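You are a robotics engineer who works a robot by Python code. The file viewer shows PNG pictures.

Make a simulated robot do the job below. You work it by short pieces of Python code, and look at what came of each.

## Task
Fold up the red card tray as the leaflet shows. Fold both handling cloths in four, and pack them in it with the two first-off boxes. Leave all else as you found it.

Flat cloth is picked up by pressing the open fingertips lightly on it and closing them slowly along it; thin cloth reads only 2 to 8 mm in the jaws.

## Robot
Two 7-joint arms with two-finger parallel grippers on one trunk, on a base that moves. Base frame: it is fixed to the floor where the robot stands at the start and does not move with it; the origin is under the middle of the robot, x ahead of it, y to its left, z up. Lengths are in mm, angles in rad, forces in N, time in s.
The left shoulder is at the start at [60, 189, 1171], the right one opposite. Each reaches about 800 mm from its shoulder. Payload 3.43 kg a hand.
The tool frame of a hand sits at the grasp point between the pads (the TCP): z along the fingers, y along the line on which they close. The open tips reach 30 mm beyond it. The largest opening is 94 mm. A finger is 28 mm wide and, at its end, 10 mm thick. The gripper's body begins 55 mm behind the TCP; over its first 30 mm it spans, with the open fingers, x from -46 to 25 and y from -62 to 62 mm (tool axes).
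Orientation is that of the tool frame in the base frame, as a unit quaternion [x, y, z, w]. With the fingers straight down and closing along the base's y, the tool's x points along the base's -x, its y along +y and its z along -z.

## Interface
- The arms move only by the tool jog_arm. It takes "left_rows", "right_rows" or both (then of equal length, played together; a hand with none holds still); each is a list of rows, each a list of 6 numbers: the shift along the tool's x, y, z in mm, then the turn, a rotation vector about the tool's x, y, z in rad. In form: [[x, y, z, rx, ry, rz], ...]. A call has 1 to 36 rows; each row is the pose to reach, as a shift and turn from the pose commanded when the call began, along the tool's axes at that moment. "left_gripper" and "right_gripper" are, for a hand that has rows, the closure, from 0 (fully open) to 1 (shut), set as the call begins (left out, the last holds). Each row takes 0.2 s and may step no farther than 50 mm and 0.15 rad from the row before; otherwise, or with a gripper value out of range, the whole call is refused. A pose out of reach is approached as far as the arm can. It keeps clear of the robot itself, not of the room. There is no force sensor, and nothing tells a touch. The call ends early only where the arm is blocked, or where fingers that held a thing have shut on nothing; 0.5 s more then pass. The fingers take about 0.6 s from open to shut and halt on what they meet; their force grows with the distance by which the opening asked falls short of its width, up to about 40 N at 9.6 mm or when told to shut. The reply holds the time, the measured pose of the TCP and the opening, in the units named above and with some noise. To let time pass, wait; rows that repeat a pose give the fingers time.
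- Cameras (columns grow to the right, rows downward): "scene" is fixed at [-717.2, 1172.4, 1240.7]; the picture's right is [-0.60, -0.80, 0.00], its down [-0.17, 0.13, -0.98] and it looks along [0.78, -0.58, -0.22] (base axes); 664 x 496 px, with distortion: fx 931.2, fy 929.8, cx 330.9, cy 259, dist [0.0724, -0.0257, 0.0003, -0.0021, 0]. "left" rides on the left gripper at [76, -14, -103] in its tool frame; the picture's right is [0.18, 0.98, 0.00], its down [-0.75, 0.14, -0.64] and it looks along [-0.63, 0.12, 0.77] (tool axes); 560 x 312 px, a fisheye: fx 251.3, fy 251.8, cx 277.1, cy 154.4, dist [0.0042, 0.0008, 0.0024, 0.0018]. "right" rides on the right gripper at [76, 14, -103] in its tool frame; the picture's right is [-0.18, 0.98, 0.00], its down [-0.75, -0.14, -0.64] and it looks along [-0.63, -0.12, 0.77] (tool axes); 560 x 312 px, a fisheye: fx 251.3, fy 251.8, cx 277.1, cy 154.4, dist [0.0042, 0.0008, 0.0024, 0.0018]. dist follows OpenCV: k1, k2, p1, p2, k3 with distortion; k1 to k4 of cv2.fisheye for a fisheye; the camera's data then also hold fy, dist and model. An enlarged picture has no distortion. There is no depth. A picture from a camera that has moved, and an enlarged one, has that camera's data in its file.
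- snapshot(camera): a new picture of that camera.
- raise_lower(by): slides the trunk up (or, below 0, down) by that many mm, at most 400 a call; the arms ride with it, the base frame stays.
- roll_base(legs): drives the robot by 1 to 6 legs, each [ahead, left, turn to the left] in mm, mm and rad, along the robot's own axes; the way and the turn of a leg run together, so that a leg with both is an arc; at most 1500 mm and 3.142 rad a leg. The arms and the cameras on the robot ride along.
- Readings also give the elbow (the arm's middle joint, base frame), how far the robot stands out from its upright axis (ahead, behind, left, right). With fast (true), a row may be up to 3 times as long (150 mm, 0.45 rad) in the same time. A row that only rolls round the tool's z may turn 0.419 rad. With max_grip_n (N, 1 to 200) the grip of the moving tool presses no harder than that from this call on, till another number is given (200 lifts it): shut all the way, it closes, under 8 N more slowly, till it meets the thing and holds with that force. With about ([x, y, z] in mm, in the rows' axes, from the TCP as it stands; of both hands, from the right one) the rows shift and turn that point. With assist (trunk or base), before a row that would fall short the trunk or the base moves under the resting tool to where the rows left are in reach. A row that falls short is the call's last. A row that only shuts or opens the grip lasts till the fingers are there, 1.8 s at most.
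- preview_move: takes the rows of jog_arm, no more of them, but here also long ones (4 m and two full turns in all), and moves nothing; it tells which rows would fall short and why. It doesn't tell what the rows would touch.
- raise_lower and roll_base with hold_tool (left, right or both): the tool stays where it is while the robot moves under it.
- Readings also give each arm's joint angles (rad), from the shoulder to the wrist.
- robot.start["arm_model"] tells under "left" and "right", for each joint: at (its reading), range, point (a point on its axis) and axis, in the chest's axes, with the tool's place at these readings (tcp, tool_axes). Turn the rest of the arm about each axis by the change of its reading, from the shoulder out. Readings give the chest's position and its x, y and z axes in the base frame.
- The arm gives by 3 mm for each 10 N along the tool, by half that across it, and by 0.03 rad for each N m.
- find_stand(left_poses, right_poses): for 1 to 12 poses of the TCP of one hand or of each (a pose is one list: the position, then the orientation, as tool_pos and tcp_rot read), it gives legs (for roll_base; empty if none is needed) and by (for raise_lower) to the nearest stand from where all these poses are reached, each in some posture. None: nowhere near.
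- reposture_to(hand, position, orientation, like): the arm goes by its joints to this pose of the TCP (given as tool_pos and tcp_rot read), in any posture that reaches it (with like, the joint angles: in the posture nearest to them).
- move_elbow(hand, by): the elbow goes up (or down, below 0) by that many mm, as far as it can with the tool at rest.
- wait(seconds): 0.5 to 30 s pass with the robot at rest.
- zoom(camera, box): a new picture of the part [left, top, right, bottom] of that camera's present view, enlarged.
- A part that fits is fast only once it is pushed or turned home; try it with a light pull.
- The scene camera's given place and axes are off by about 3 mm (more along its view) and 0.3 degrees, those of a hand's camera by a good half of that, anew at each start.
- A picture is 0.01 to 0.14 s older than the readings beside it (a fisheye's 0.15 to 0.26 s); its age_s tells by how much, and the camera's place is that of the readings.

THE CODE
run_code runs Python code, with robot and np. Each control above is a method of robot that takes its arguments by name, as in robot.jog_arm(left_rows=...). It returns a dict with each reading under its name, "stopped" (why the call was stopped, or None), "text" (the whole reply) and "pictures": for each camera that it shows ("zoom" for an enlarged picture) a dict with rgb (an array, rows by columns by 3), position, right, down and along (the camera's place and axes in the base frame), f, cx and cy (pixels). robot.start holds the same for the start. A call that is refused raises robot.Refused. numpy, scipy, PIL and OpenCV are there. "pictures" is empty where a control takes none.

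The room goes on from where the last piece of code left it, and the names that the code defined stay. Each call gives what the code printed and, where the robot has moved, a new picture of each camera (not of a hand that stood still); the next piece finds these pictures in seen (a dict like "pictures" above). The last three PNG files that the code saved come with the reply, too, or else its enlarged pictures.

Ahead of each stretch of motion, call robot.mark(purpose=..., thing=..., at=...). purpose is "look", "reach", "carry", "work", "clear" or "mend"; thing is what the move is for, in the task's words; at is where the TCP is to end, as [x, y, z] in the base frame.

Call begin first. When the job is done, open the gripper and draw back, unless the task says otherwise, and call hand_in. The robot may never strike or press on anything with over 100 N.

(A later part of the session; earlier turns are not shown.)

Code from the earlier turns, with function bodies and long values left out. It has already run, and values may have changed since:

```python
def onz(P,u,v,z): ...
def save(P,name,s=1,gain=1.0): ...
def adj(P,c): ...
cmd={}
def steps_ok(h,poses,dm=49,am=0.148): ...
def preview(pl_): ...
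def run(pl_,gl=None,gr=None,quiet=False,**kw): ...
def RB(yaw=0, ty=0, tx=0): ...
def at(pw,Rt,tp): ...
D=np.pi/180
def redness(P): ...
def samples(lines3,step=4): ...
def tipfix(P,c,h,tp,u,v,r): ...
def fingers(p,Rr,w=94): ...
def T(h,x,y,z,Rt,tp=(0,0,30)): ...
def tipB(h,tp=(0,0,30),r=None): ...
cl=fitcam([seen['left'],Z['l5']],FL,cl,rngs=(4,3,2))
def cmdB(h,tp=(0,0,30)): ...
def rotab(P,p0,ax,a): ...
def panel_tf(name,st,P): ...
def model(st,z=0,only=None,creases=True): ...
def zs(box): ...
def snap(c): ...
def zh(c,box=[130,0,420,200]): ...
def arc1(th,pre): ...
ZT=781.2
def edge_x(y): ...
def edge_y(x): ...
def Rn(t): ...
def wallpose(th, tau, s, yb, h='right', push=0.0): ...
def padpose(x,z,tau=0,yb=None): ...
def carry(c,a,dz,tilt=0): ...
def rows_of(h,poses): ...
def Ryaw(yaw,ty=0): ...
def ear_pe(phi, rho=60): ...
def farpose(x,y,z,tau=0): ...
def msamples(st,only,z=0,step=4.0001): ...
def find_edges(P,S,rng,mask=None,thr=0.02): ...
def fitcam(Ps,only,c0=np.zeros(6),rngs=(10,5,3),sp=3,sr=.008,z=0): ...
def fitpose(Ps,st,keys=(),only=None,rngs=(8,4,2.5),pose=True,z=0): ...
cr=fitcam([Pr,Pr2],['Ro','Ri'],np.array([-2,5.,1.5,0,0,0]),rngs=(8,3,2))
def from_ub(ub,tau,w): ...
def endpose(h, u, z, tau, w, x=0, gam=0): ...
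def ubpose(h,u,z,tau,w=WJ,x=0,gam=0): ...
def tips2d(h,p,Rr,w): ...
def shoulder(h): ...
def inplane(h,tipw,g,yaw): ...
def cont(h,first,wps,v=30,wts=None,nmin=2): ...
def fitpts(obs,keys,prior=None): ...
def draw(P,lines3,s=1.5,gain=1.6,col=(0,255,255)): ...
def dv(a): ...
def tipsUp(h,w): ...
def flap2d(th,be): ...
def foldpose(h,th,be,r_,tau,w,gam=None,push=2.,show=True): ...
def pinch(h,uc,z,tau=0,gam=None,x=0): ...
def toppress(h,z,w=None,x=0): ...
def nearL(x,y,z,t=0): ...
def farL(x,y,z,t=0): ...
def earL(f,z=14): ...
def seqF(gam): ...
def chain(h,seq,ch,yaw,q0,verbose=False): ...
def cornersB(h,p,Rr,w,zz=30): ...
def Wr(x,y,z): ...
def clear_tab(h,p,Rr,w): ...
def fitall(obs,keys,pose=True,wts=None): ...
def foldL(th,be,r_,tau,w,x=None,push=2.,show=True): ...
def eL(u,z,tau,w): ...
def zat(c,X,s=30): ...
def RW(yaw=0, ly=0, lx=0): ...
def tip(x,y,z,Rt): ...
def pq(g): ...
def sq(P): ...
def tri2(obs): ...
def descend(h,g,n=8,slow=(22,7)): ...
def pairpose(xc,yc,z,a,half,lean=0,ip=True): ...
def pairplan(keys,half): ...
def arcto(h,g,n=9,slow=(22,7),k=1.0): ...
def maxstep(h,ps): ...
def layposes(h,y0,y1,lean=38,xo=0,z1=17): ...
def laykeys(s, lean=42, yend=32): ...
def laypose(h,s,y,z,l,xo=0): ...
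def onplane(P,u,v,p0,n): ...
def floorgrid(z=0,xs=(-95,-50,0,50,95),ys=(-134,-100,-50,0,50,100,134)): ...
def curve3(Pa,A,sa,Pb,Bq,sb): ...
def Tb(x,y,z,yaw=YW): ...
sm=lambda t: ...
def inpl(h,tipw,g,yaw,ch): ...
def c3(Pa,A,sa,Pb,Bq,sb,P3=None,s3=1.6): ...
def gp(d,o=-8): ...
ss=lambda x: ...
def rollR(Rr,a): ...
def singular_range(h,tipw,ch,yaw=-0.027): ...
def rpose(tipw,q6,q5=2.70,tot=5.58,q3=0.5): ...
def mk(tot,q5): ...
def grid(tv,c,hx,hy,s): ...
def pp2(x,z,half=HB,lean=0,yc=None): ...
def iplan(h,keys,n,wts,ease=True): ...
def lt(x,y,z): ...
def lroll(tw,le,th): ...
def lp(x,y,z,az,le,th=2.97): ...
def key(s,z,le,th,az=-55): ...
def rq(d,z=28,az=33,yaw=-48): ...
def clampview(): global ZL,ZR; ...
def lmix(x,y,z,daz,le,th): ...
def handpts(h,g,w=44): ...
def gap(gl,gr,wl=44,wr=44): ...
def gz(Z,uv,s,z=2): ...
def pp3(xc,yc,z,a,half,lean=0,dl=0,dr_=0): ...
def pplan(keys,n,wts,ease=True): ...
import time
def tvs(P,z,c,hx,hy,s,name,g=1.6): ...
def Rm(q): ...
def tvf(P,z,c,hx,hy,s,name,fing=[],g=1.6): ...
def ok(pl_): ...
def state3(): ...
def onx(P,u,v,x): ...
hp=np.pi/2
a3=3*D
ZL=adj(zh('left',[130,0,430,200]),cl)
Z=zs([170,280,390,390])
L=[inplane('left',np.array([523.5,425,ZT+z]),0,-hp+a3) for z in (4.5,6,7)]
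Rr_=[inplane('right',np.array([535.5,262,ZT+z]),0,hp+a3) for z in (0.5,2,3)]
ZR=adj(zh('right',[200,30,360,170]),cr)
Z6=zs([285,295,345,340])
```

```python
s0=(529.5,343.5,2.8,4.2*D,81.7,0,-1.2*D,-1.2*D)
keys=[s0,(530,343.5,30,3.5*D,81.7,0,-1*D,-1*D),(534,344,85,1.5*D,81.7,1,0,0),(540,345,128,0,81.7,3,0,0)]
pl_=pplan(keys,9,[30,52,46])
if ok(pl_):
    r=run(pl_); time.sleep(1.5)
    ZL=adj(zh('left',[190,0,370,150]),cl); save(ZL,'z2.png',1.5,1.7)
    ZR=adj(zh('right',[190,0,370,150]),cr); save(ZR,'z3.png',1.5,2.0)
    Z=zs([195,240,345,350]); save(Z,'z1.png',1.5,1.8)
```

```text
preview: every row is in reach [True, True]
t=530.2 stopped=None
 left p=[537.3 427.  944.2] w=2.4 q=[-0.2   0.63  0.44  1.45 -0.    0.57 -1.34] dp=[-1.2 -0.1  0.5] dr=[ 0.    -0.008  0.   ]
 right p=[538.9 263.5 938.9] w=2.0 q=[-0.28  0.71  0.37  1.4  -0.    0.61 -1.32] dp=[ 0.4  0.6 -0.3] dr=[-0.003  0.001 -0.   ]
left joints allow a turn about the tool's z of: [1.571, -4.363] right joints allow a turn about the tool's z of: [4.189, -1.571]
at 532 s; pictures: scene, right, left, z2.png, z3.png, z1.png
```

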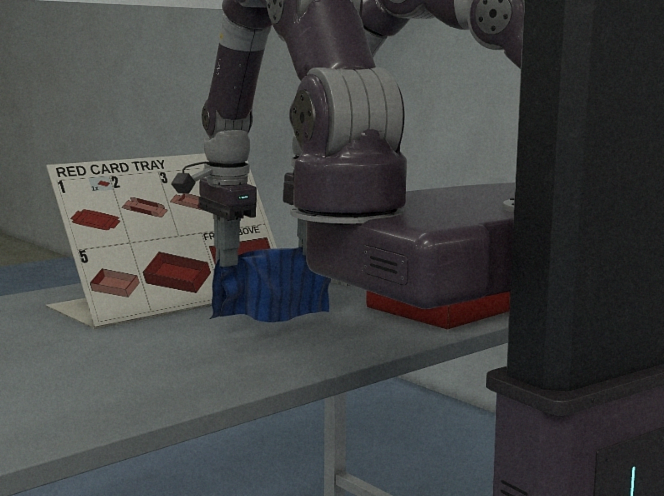

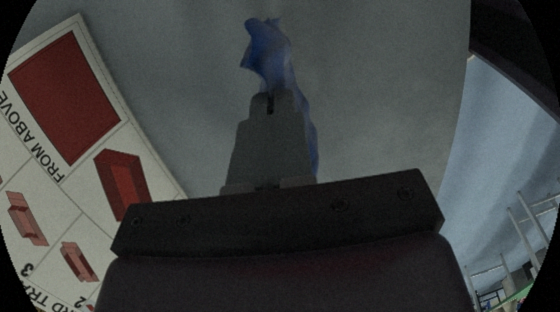

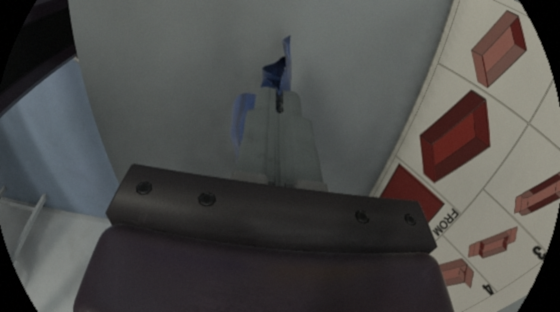

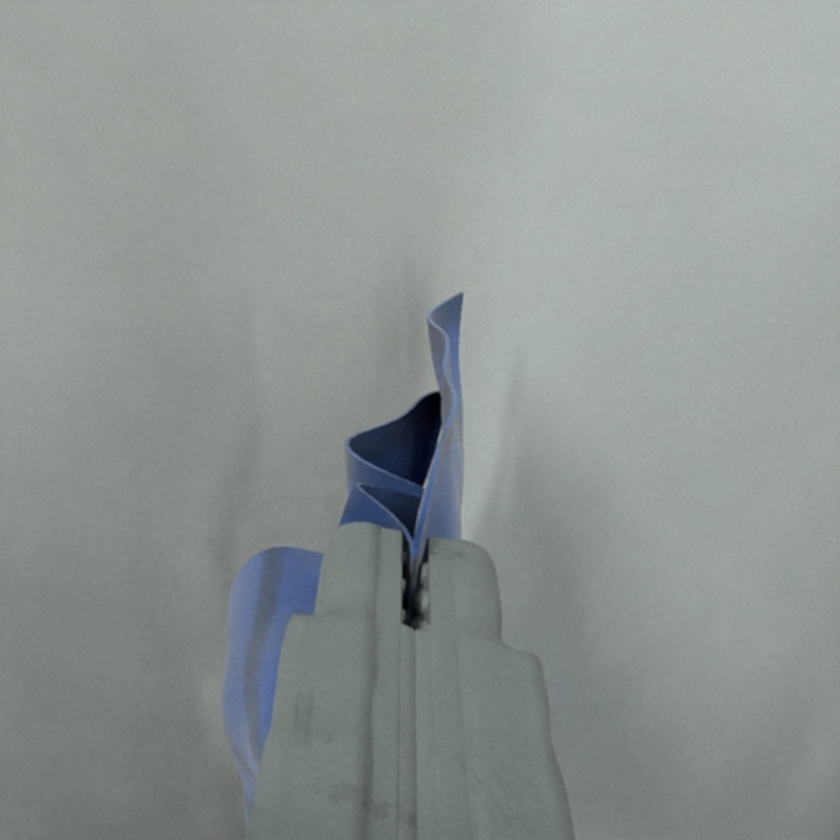

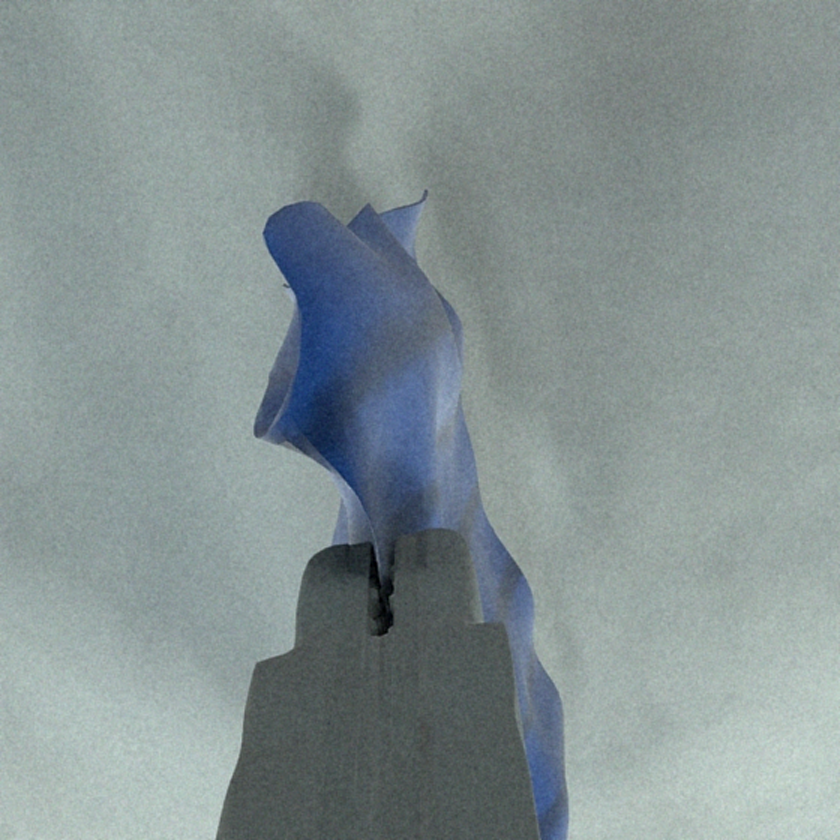

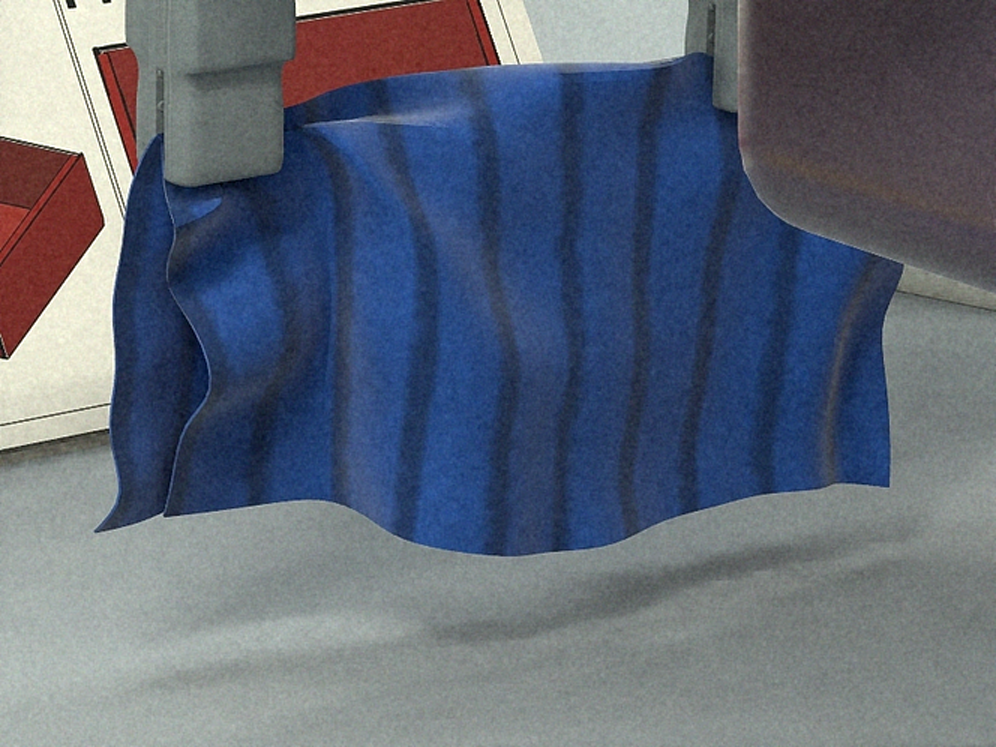

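```python
print('L far',tri2([(Z,95/1.5,532/1.5),(ZL,462/1.5,292/1.5)]))
print('L near',tri2([(Z,164/1.5,517/1.5),(ZL,440/1.5,393/1.5)]))
for uv in[(427,190),(368,205),(286,286)]: print('R',uv,tri2([(Z,889/1.5,487/1.5),(ZR,uv[0]/1.5,uv[1]/1.5)]))
for uv in[(368,205),(286,286),(255,436),(305,202)]:
    print(uv,[onz(ZR,uv[0]/1.5,uv[1]/1.5,ZT+z).round(0)[:2].tolist() for z in (15,30,45,70,110)])
Z7=zh('right',[232,8,292,88]); save(Z7,'z3.png',1.6,2.4)
```

```text
L far (array([552.906, 452.996, 822.07 ]), np.float64(0.9778780718240201))
L near (array([553.04 , 432.633, 822.504]), np.float64(0.12998681366995313))
R (427, 190) (array([528.255, 229.521, 802.061]), np.float64(0.4157820233537769))
R (368, 205) (array([538.665, 226.926, 800.159]), np.float64(4.701912154386221))
R (286, 286) (array([552.264, 230.215, 801.512]), np.float64(16.107902529218993))
(368, 205) [[542.0, 231.0], [541.0, 229.0], [539.0, 226.0], [536.0, 222.0], [532.0, 216.0]]
(286, 286) [[564.0, 244.0], [562.0, 241.0], [559.0, 237.0], [554.0, 232.0], [546.0, 224.0]]
(255, 436) [[582.0, 277.0], [578.0, 271.0], [574.0, 266.0], [567.0, 258.0], [557.0, 244.0]]
(305, 202) [[556.0, 228.0], [553.0, 226.0], [551.0, 224.0], [547.0, 220.0], [541.0, 214.0]]
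at 532 s; pictures: z3.png
```

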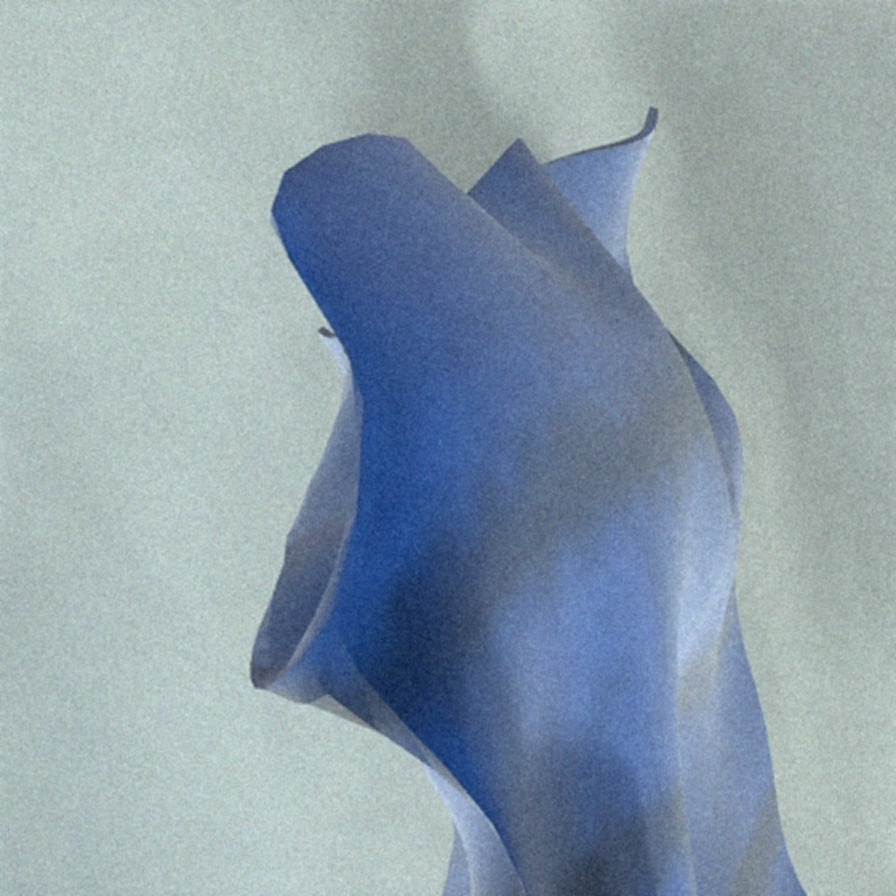

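```python
KK=[(0,128,3),(-4,116,12),(-14,103,16),(-29,88,20),(-47,72,24),(-66,57,28),(-85,43,31),(-104,31,34),(-121,22,37),(-132,18,38),(-138,17,38)]
keys=[(540+dx,345,z,0,81.7 if i==0 else 83.5,l) for i,(dx,z,l) in enumerate(KK)]
w_=[22]+[float(np.hypot(KK[i+1][0]-KK[i][0],KK[i+1][1]-KK[i][1])) for i in range(1,len(KK)-1)]
pl_=pplan(keys,16,w_)
if ok(pl_):
    robot.mark(purpose='work',thing='blue handling cloth (first fold)',at=[float(x) for x in pl_['left'][-1][0]])
    r=run(pl_)
    ZL=adj(zh('left',[200,0,500,220]),cl); save(ZL,'z2.png',1.5,1.7)
    ZR=adj(zh('right',[60,0,360,220]),cr); save(ZR,'z3.png',1.5,2.0)
    Z=zs([200,280,400,390]); save(Z,'z1.png',1.5,1.8)
```

```text
preview: every row is in reach [True, True]
t=535.7 stopped=None
 left p=[385.2 432.8 826.2] w=2.4 q=[-0.29  0.52  1.21  1.74 -0.   -1.01 -1.26] dp=[ 0.7 -1.5 -0.1] dr=[ 0.    -0.011 -0.011]
 right p=[386.  258.3 821.7] w=2.0 q=[-0.37  0.66  1.02  1.81 -0.01 -1.02 -1.23] dp=[ 1.4  2.9 -0.1] dr=[ 0.009 -0.     0.006]
left joints allow a turn about the tool's z of: [1.745, -4.189] right joints allow a turn about the tool's z of: [4.189, -1.745]
at 536 s; pictures: scene, right, left, z2.png, z3.png, z1.png
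```

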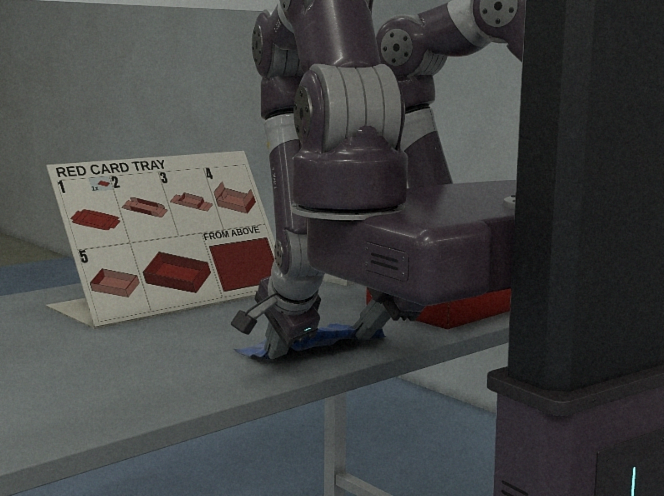

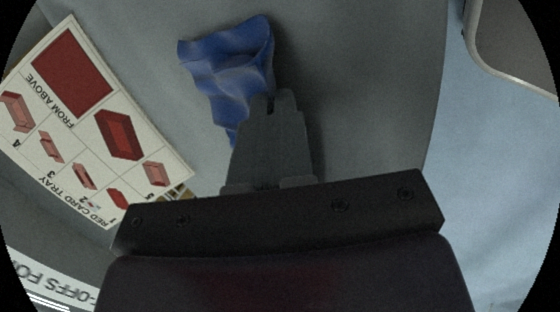

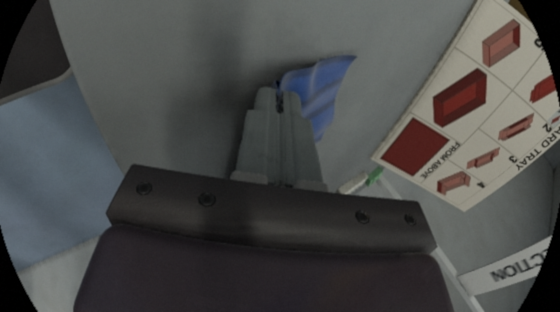

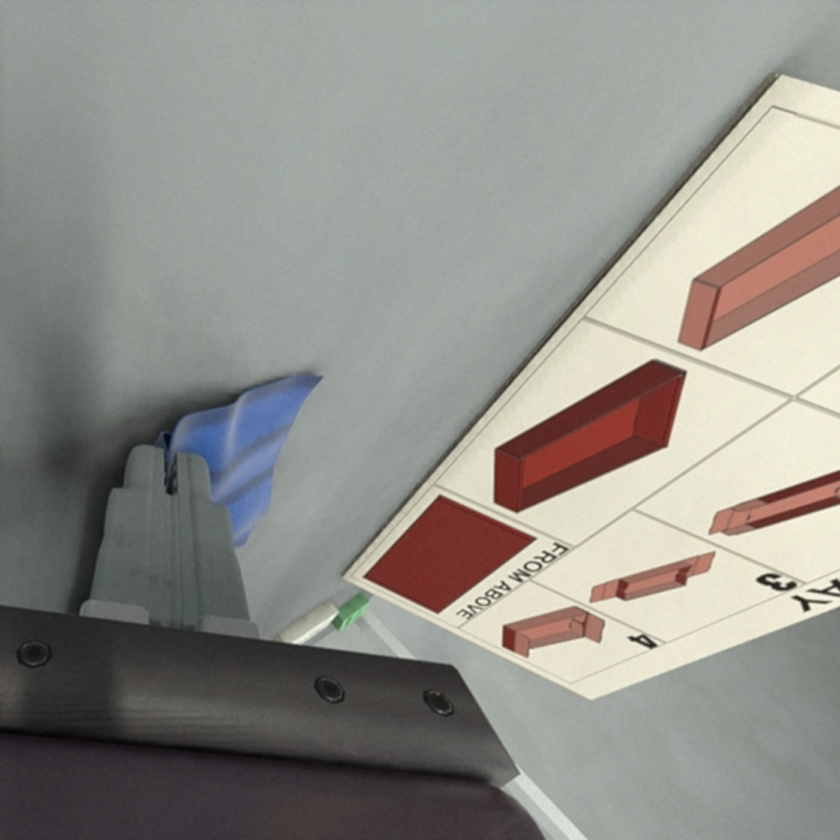

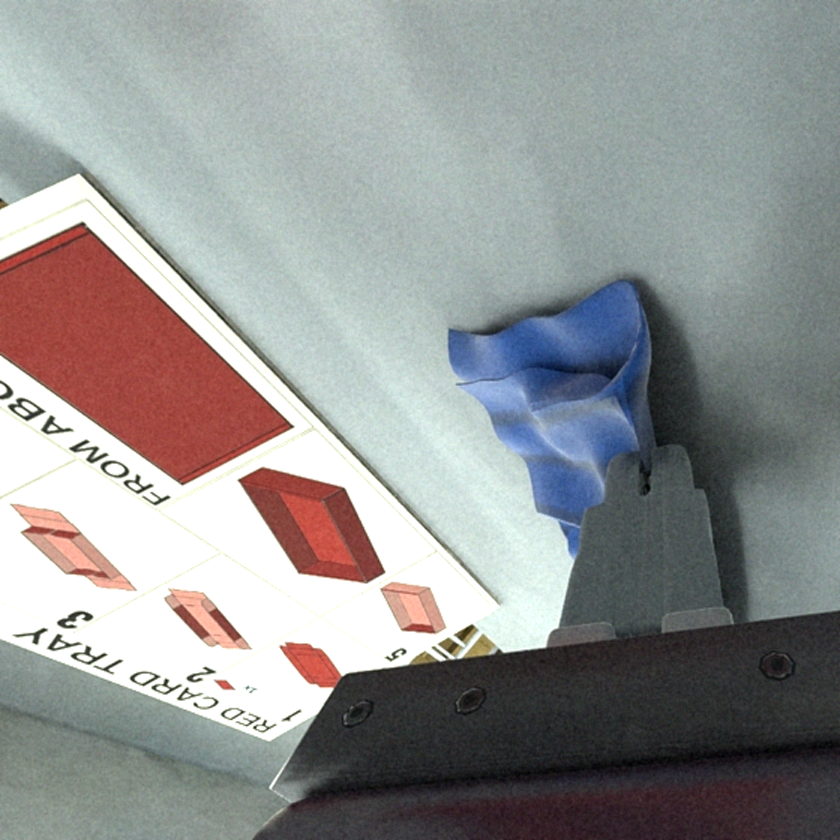

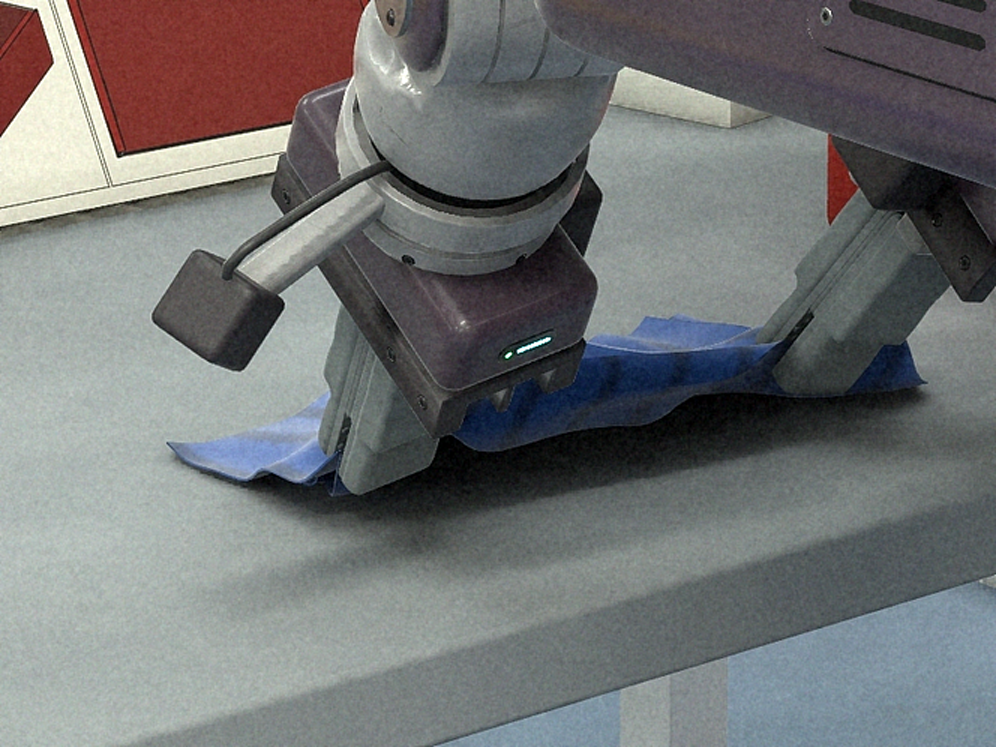

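```python
xe=402
A=pp3(xe,345,17,0,83,38);A1=pp3(xe-10,345,17,0,83,38);A2=pp3(xe-26,345,19,0,83,38)
kl=[(xe-26,428,23.5,38,-hp),(xe-34,430,52,34,-hp),(400,465,105,18,-hp),(450,500,140,3,-hp)]
kr=[(xe-26,262,19,38,hp),(xe-34,260,48,34,hp-0.1),(395,280,92,20,1.0),(456,335,105,0,0)]
for n in range(8,30):
    pl_={'left':[A['left']]*2+[A1['left'],A2['left']]+iplan('left',kl,n,[1,2.8,4.5]),'right':[A['right']]*2+[A1['right'],A2['right']]+iplan('right',kr,n,[1,2.8,4.5])}
    if all(steps_ok(h,pl_[h],45) for h in pl_):break
print(n,[round(gap(a,b,26,26)) for a,b in zip(pl_['left'],pl_['right'])])
if ok(pl_):
    robot.mark(purpose='clear',thing='blue handling cloth',at=[float(v) for v in pl_['right'][-1][0]])
    r=run(pl_,gl=1-26/94,gr=1-26/94)
    Z=zs([210,290,410,390]); save(Z,'z1.png',1.5,1.8)
    ZR=adj(zh('right',[100,0,460,150]),cr);ZL=adj(zh('left',[150,0,420,190]),cl)
    tvf(ZR,ZT+5,(455,335),90,150,3.2,'t1.png'); save(ZL,'z2.png',1.5,1.8)
```

```text
16 [105, 105, 106, 108, 107, 106, 104, 101, 98, 94, 89, 84, 78, 72, 67, 60, 53, 47, 42, 39]
preview: every row is in reach [True, True]
t=540.5 stopped=None
 left p=[448.2 500.8 950.6] w=26.4 q=[-0.05  0.35  0.57  1.83 -0.01  0.33 -1.48] dp=[-0.2  0.7 -0.6] dr=[ 0.003 -0.011 -0.006]
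 right p=[456.3 336.  915.8] w=26.0 q=[-0.5   0.68  0.38  1.6   0.    0.48  0.46] dp=[ 0.3  1.  -0.4] dr=[ 0.002 -0.002 -0.   ]
left joints allow a turn about the tool's z of: [1.396, -4.363] right joints allow a turn about the tool's z of: [2.443, -3.491]
at 540 s; pictures: scene, right, left, z1.png, t1.png, z2.png
```

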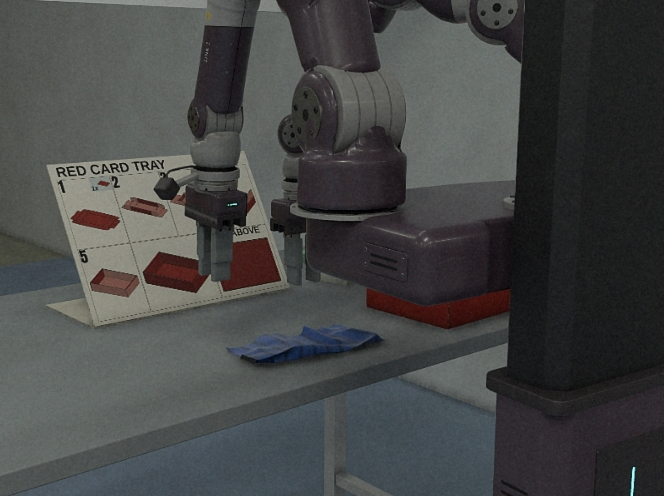

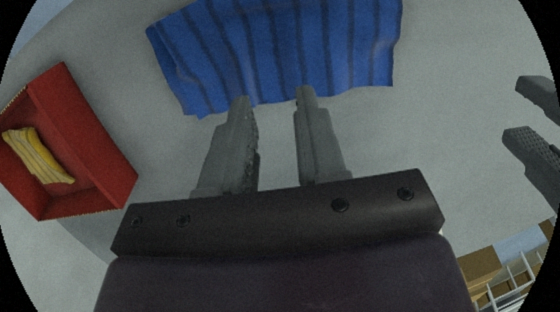

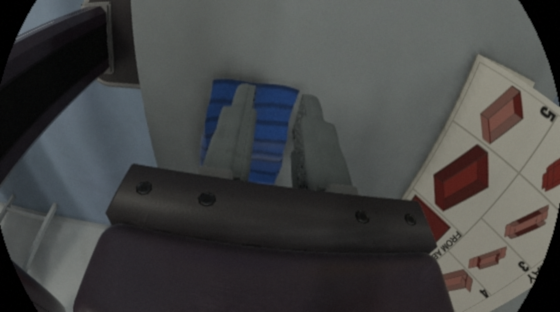

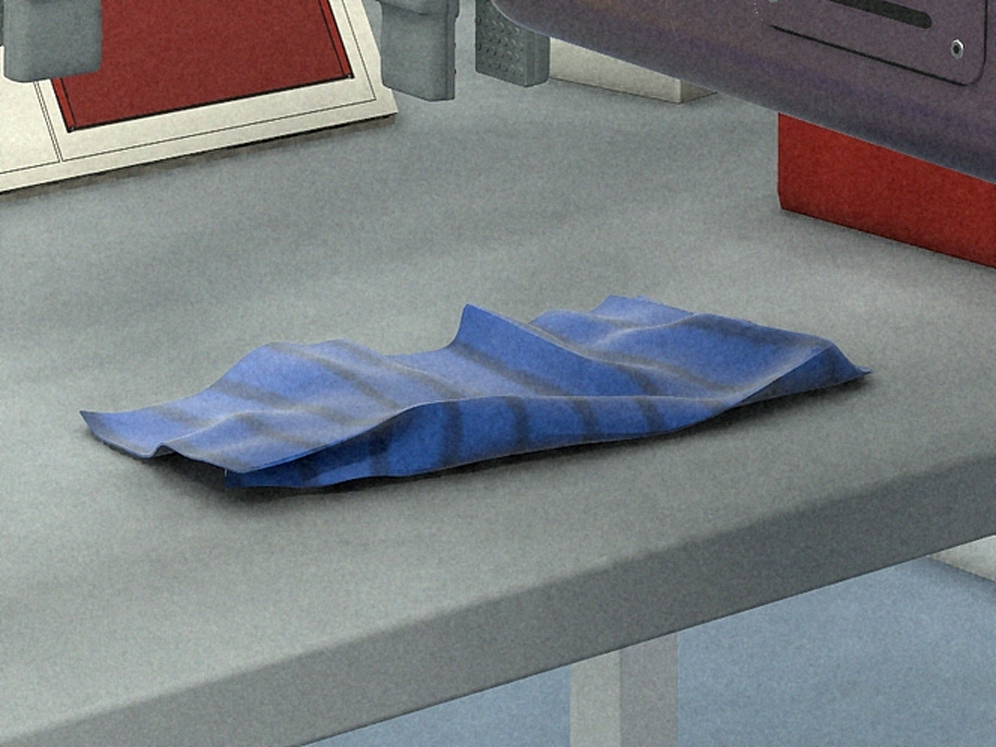

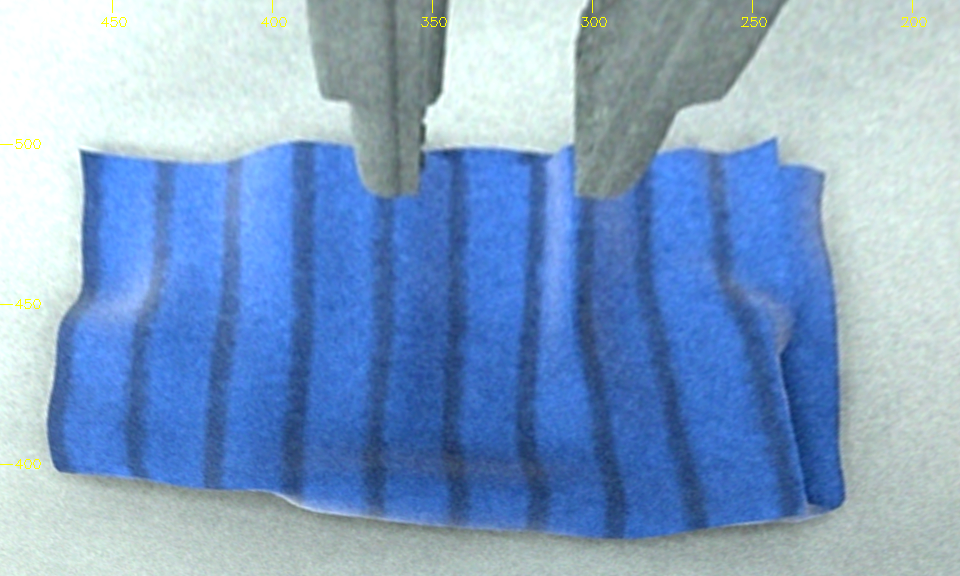

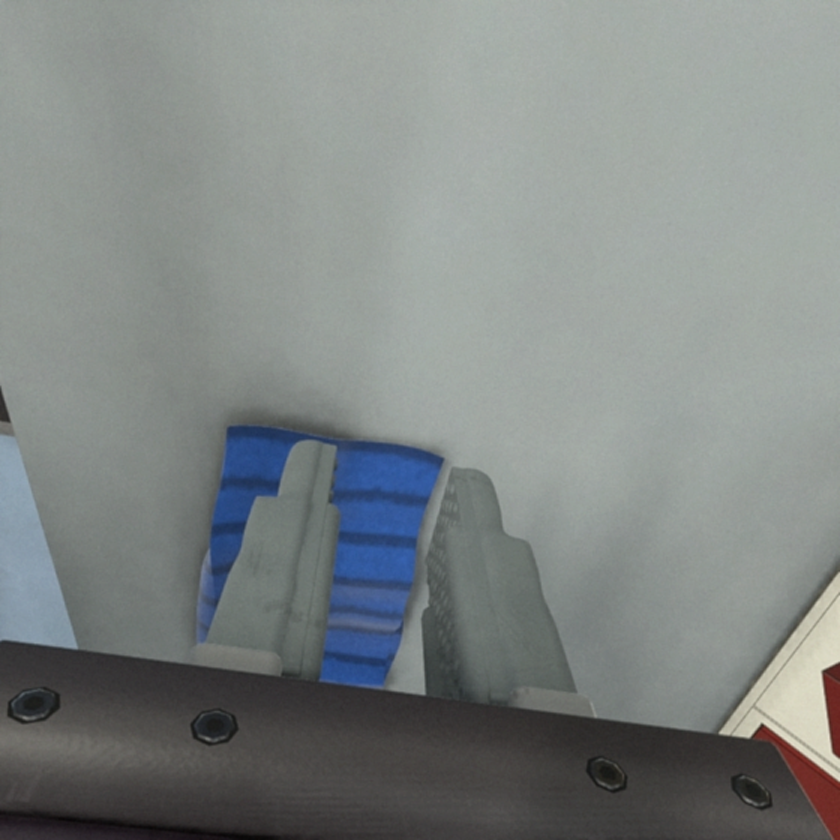

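```python
Z6=zs([220,335,280,375]); save(Z6,'z1.png',1.5,3.0)
ZL2=adj(zh('left',[190,60,320,190]),cl); save(ZL2,'z2.png',1.5,2.0)
ZR2=adj(zh('right',[130,0,420,130]),cr); save(ZR2,'z3.png',1.8,1.7)
```

```text
at 540 s; pictures: z1.png, z2.png, z3.png
```

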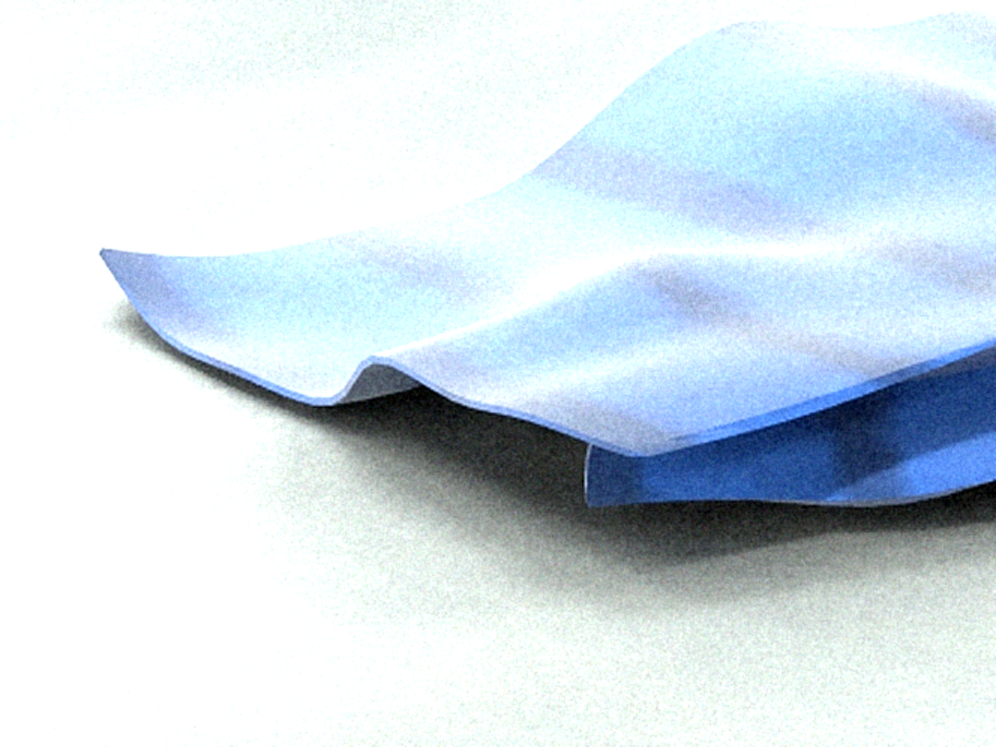

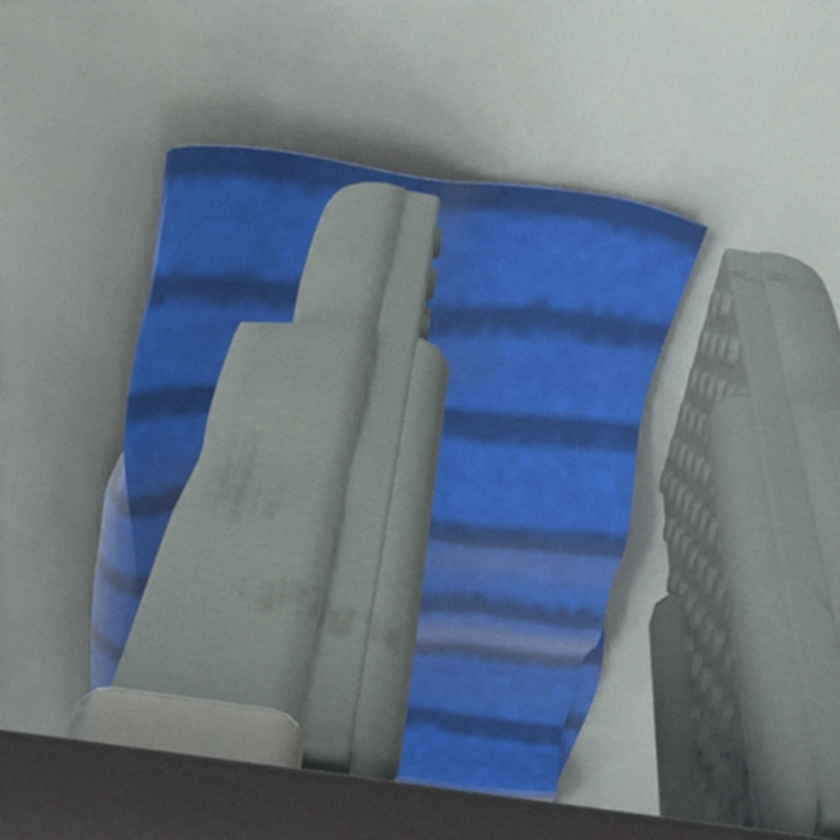

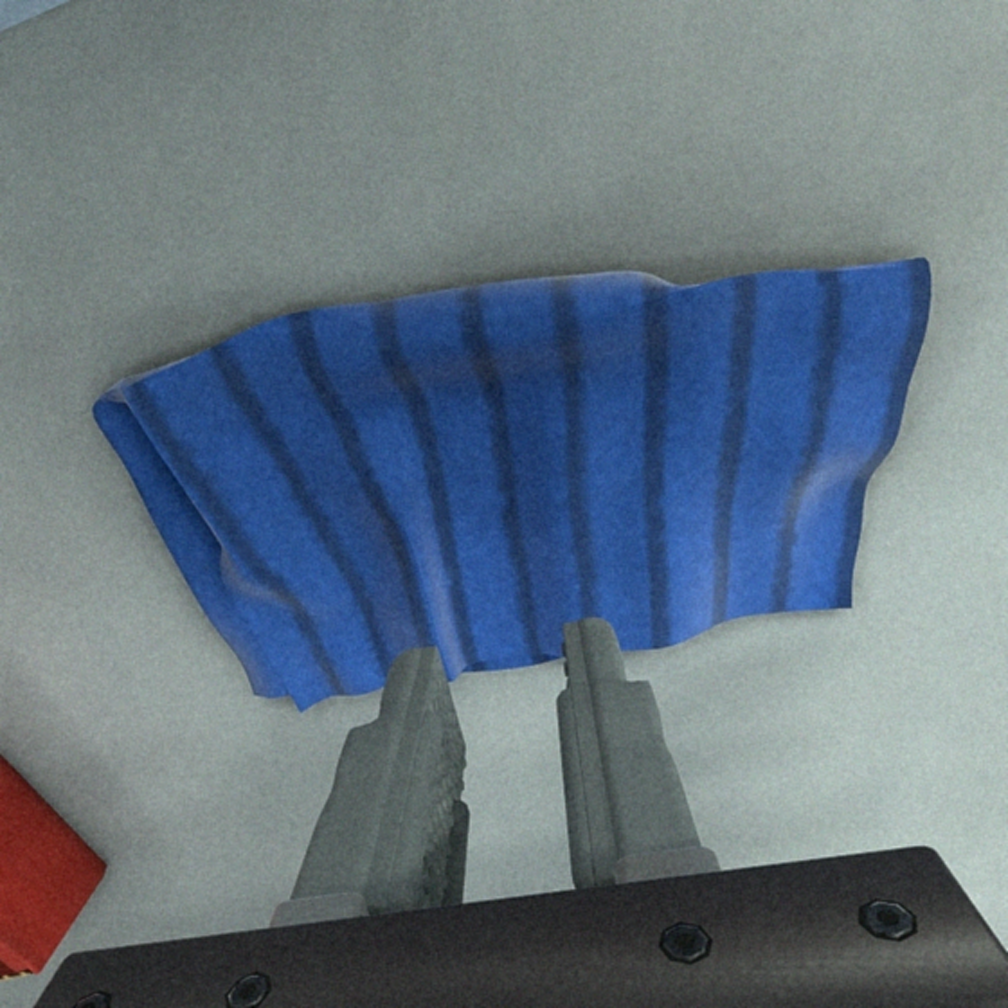

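```python
Rk=[(456,335,105,0,0),(448,337,60,0,0),(446,338,27,0,0)]
Lk=[(450,500,140,3,-hp),(455,535,185,1,-1.25),(460,560,215,0,-0.9)]
pl_={'left':iplan('left',Lk,7,[1,0.9]),'right':iplan('right',Rk,7,[1,0.9])}
print([round(gap(a,b,26,72)) for a,b in zip(pl_['left'],pl_['right'])])
if ok(pl_):
    robot.mark(purpose='reach',thing='blue handling cloth (middle of the strip)',at=[446,338,810.])
    r=run(pl_,gr=1-72/94)
    ZR=adj(zh('right',[60,0,500,200]),cr); tvf(ZR,ZT+8,(450,340),80,140,3.5,'t1.png'); save(ZR,'z3.png',1.8,1.8)
    Z=zs([210,290,410,390]); save(Z,'z1.png',1.5,1.8)
```

```text
[47, 61, 79, 94, 97, 102, 106]
preview: every row is in reach [True, True]
t=543.2 stopped=None
 left p=[ 459.1  560.1 1026.2] w=26.4 q=[ 0.12  0.26  0.44  1.8   0.    0.64 -0.99] dp=[-0.9  0.1  0. ] dr=[ 0.    -0.004 -0.002]
 right p=[447.  338.9 837.8] w=72.4 q=[-0.51  0.86  0.44  1.5   0.01  0.34  0.47] dp=[ 1.   0.9 -0.4] dr=[0.002 0.002 0.   ]
left joints allow a turn about the tool's z of: [1.92, -3.84] right joints allow a turn about the tool's z of: [2.443, -3.491]
at 543 s; pictures: scene, right, left, t1.png, z3.png, z1.png
```

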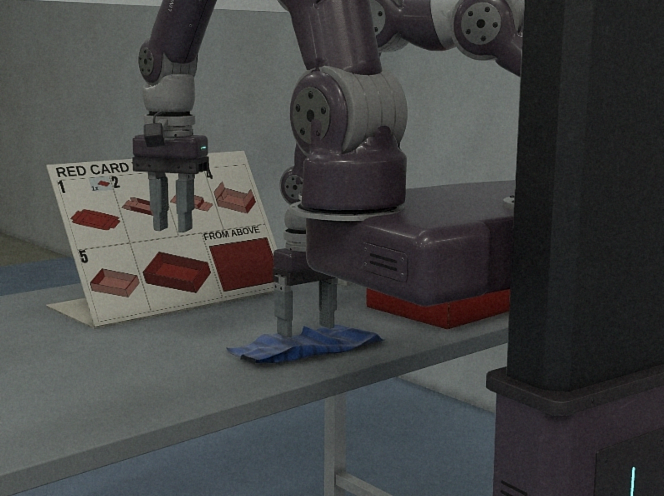

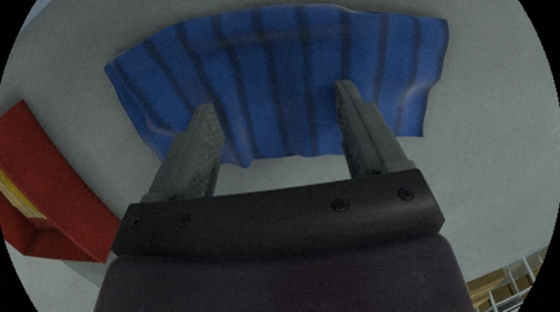

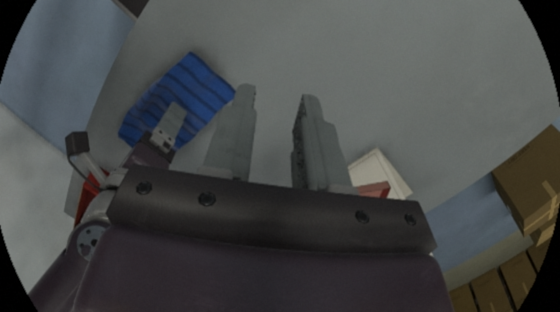

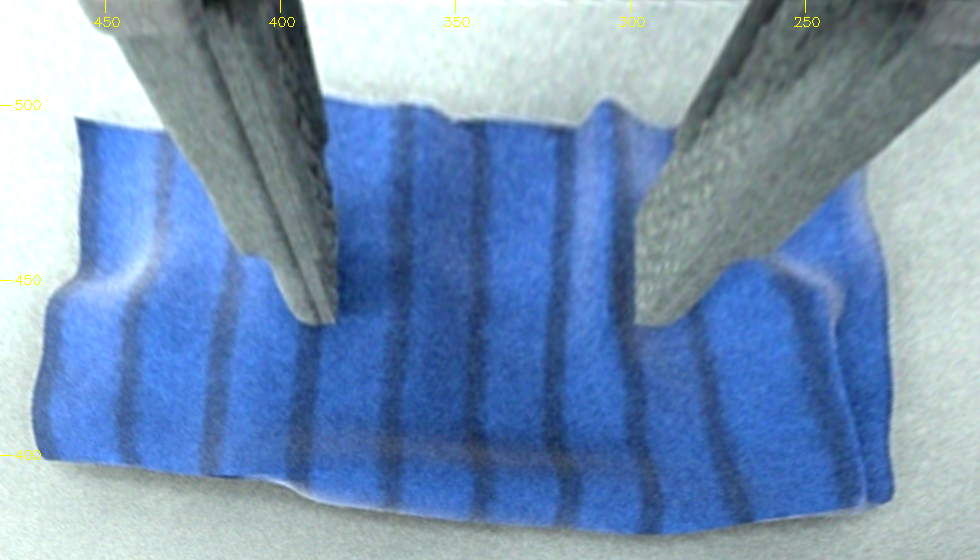

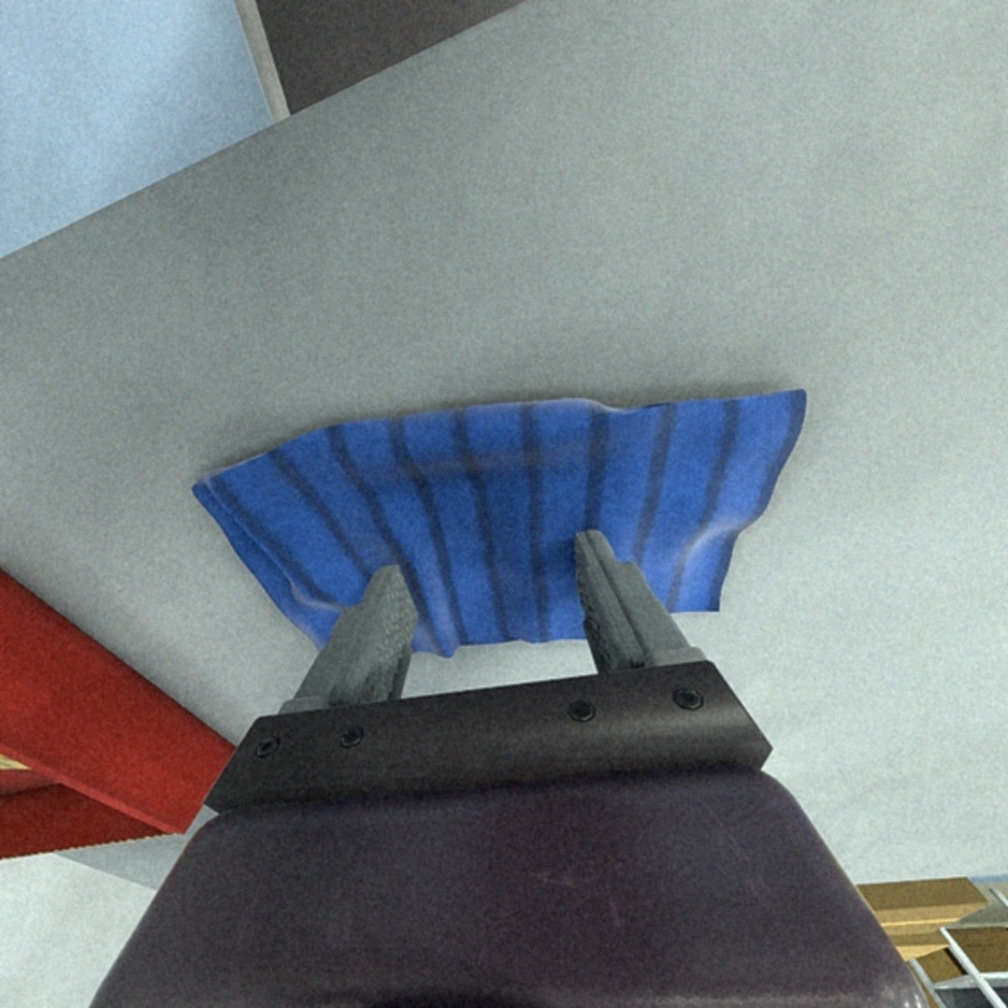

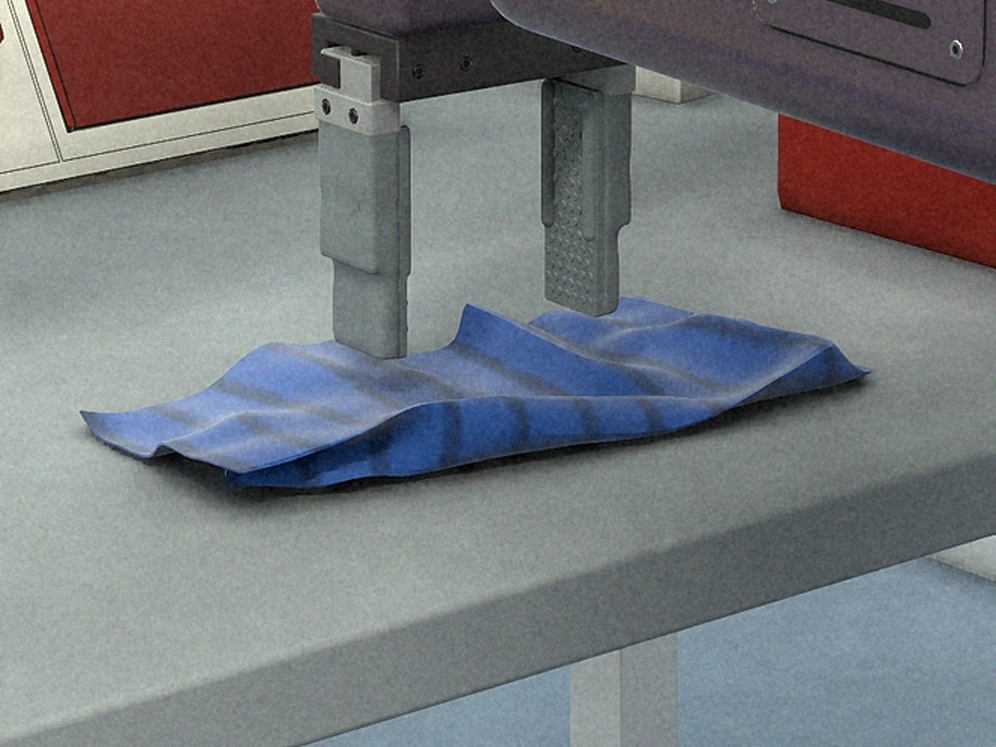

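```python
pl_={'right':iplan('right',[(446,338,27,0,0),(447,338,-1.4,0,0)],4,[1])}
if ok(pl_):
    r=run(pl_)
    ZR0=adj(zh('right',[60,0,500,200]),cr); tvf(ZR0,ZT+3,(450,340),80,140,3.5,'t1.png')
    Z=zs([210,290,410,390]); save(Z,'z1.png',1.5,1.8)
```

```text
preview: every row is in reach [True]
t=544.6 stopped=None
 left p=[ 458.3  559.8 1026.1] w=26.4 q=[ 0.12  0.26  0.44  1.8   0.    0.64 -0.99] dp=[-1.7 -0.2 -0.1] dr=[ 0.    -0.004 -0.002]
 right p=[448.5 339.1 812.1] w=72.4 q=[-0.51  0.94  0.44  1.44 -0.01  0.31  0.49] dp=[1.5 1.1 2.3] dr=[-0.002 -0.002 -0.002]
right joints allow a turn about the tool's z of: [2.443, -3.491]
at 545 s; pictures: scene, right, t1.png, z1.png
```

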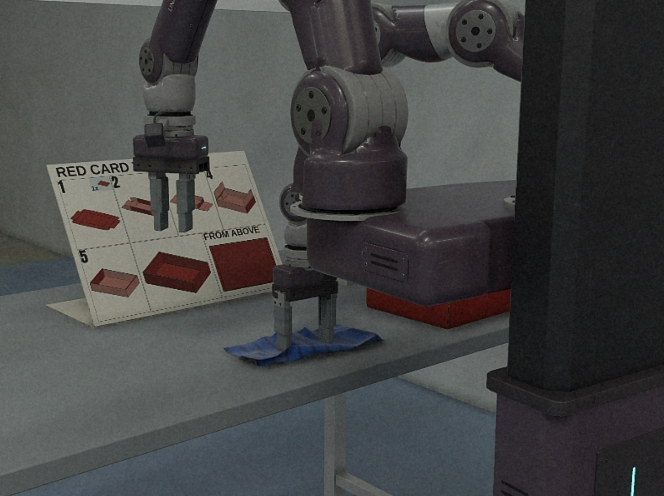

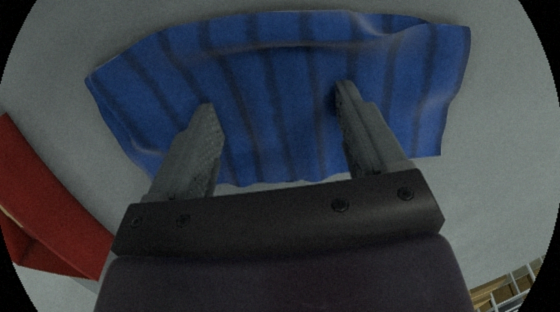

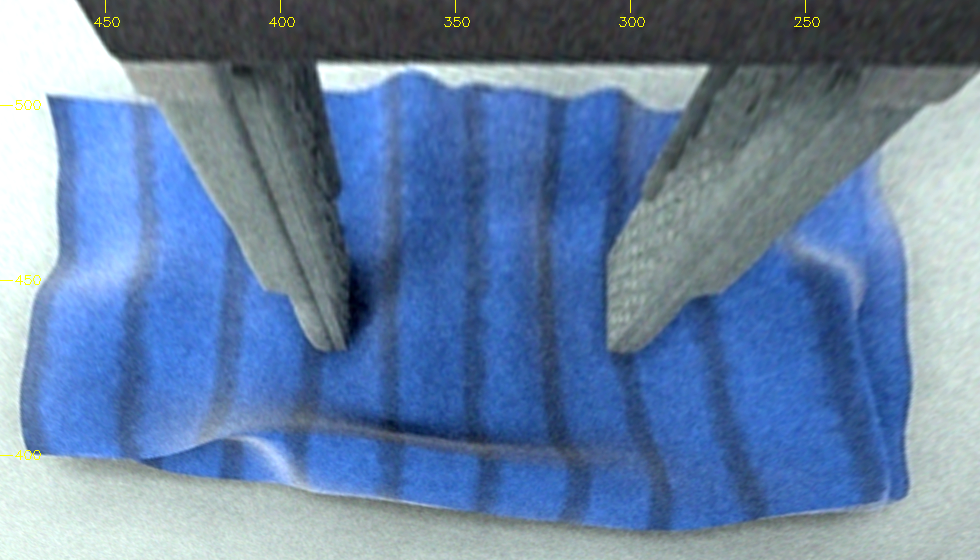

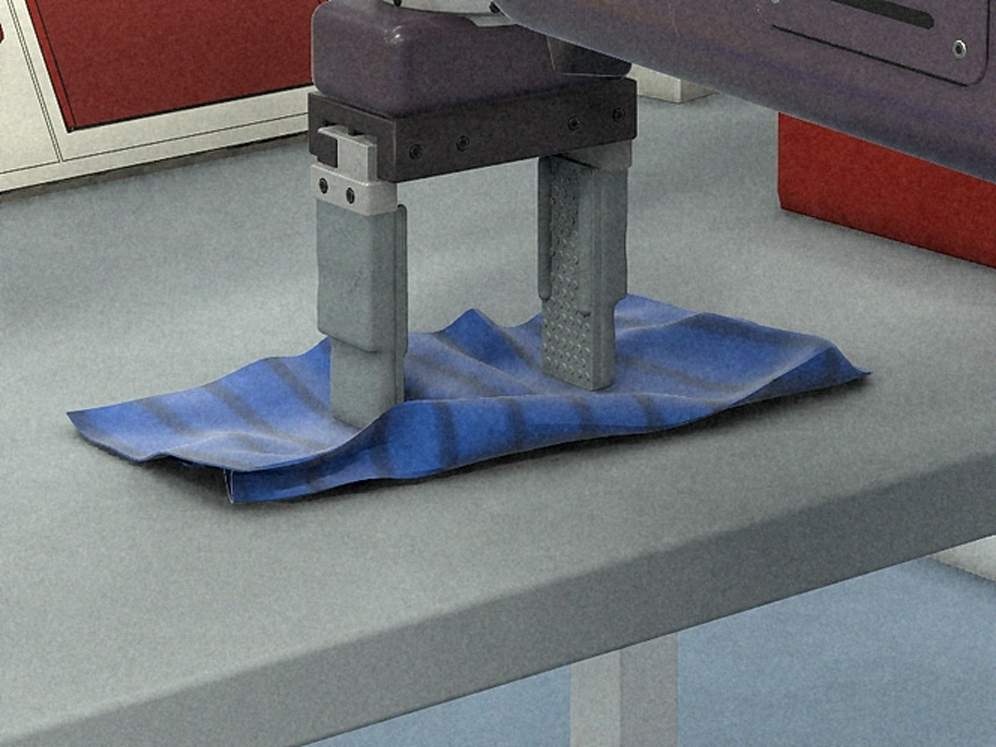

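```python
robot.mark(purpose='work',thing='blue handling cloth (second fold)',at=[447,338,809.8])
r=run({'right':[cmd['right']]*22},gr=1,max_grip_n=7.5)
ZR0=adj(zh('right',[110,0,450,200]),cr); tvf(ZR0,ZT+3,(450,340),80,140,3.5,'t1.png'); save(ZR0,'z3.png',1.8,1.8)
Z=zs([230,300,390,385]); save(Z,'z1.png',1.5,1.8)
```

```text
t=553.3 stopped=None
 left p=[ 458.9  559.8 1026.1] w=26.4 q=[ 0.12  0.26  0.44  1.8   0.    0.64 -0.99] dp=[-1.1 -0.2 -0.1] dr=[ 0.    -0.004 -0.002]
 right p=[448.3 339.1 812.1] w=11.2 q=[-0.51  0.94  0.44  1.45 -0.    0.3   0.49] dp=[1.3 1.1 2.3] dr=[ 0.002 -0.006 -0.006]
right joints allow a turn about the tool's z of: [2.443, -3.491]
at 553 s; pictures: scene, right, t1.png, z3.png, z1.png
```

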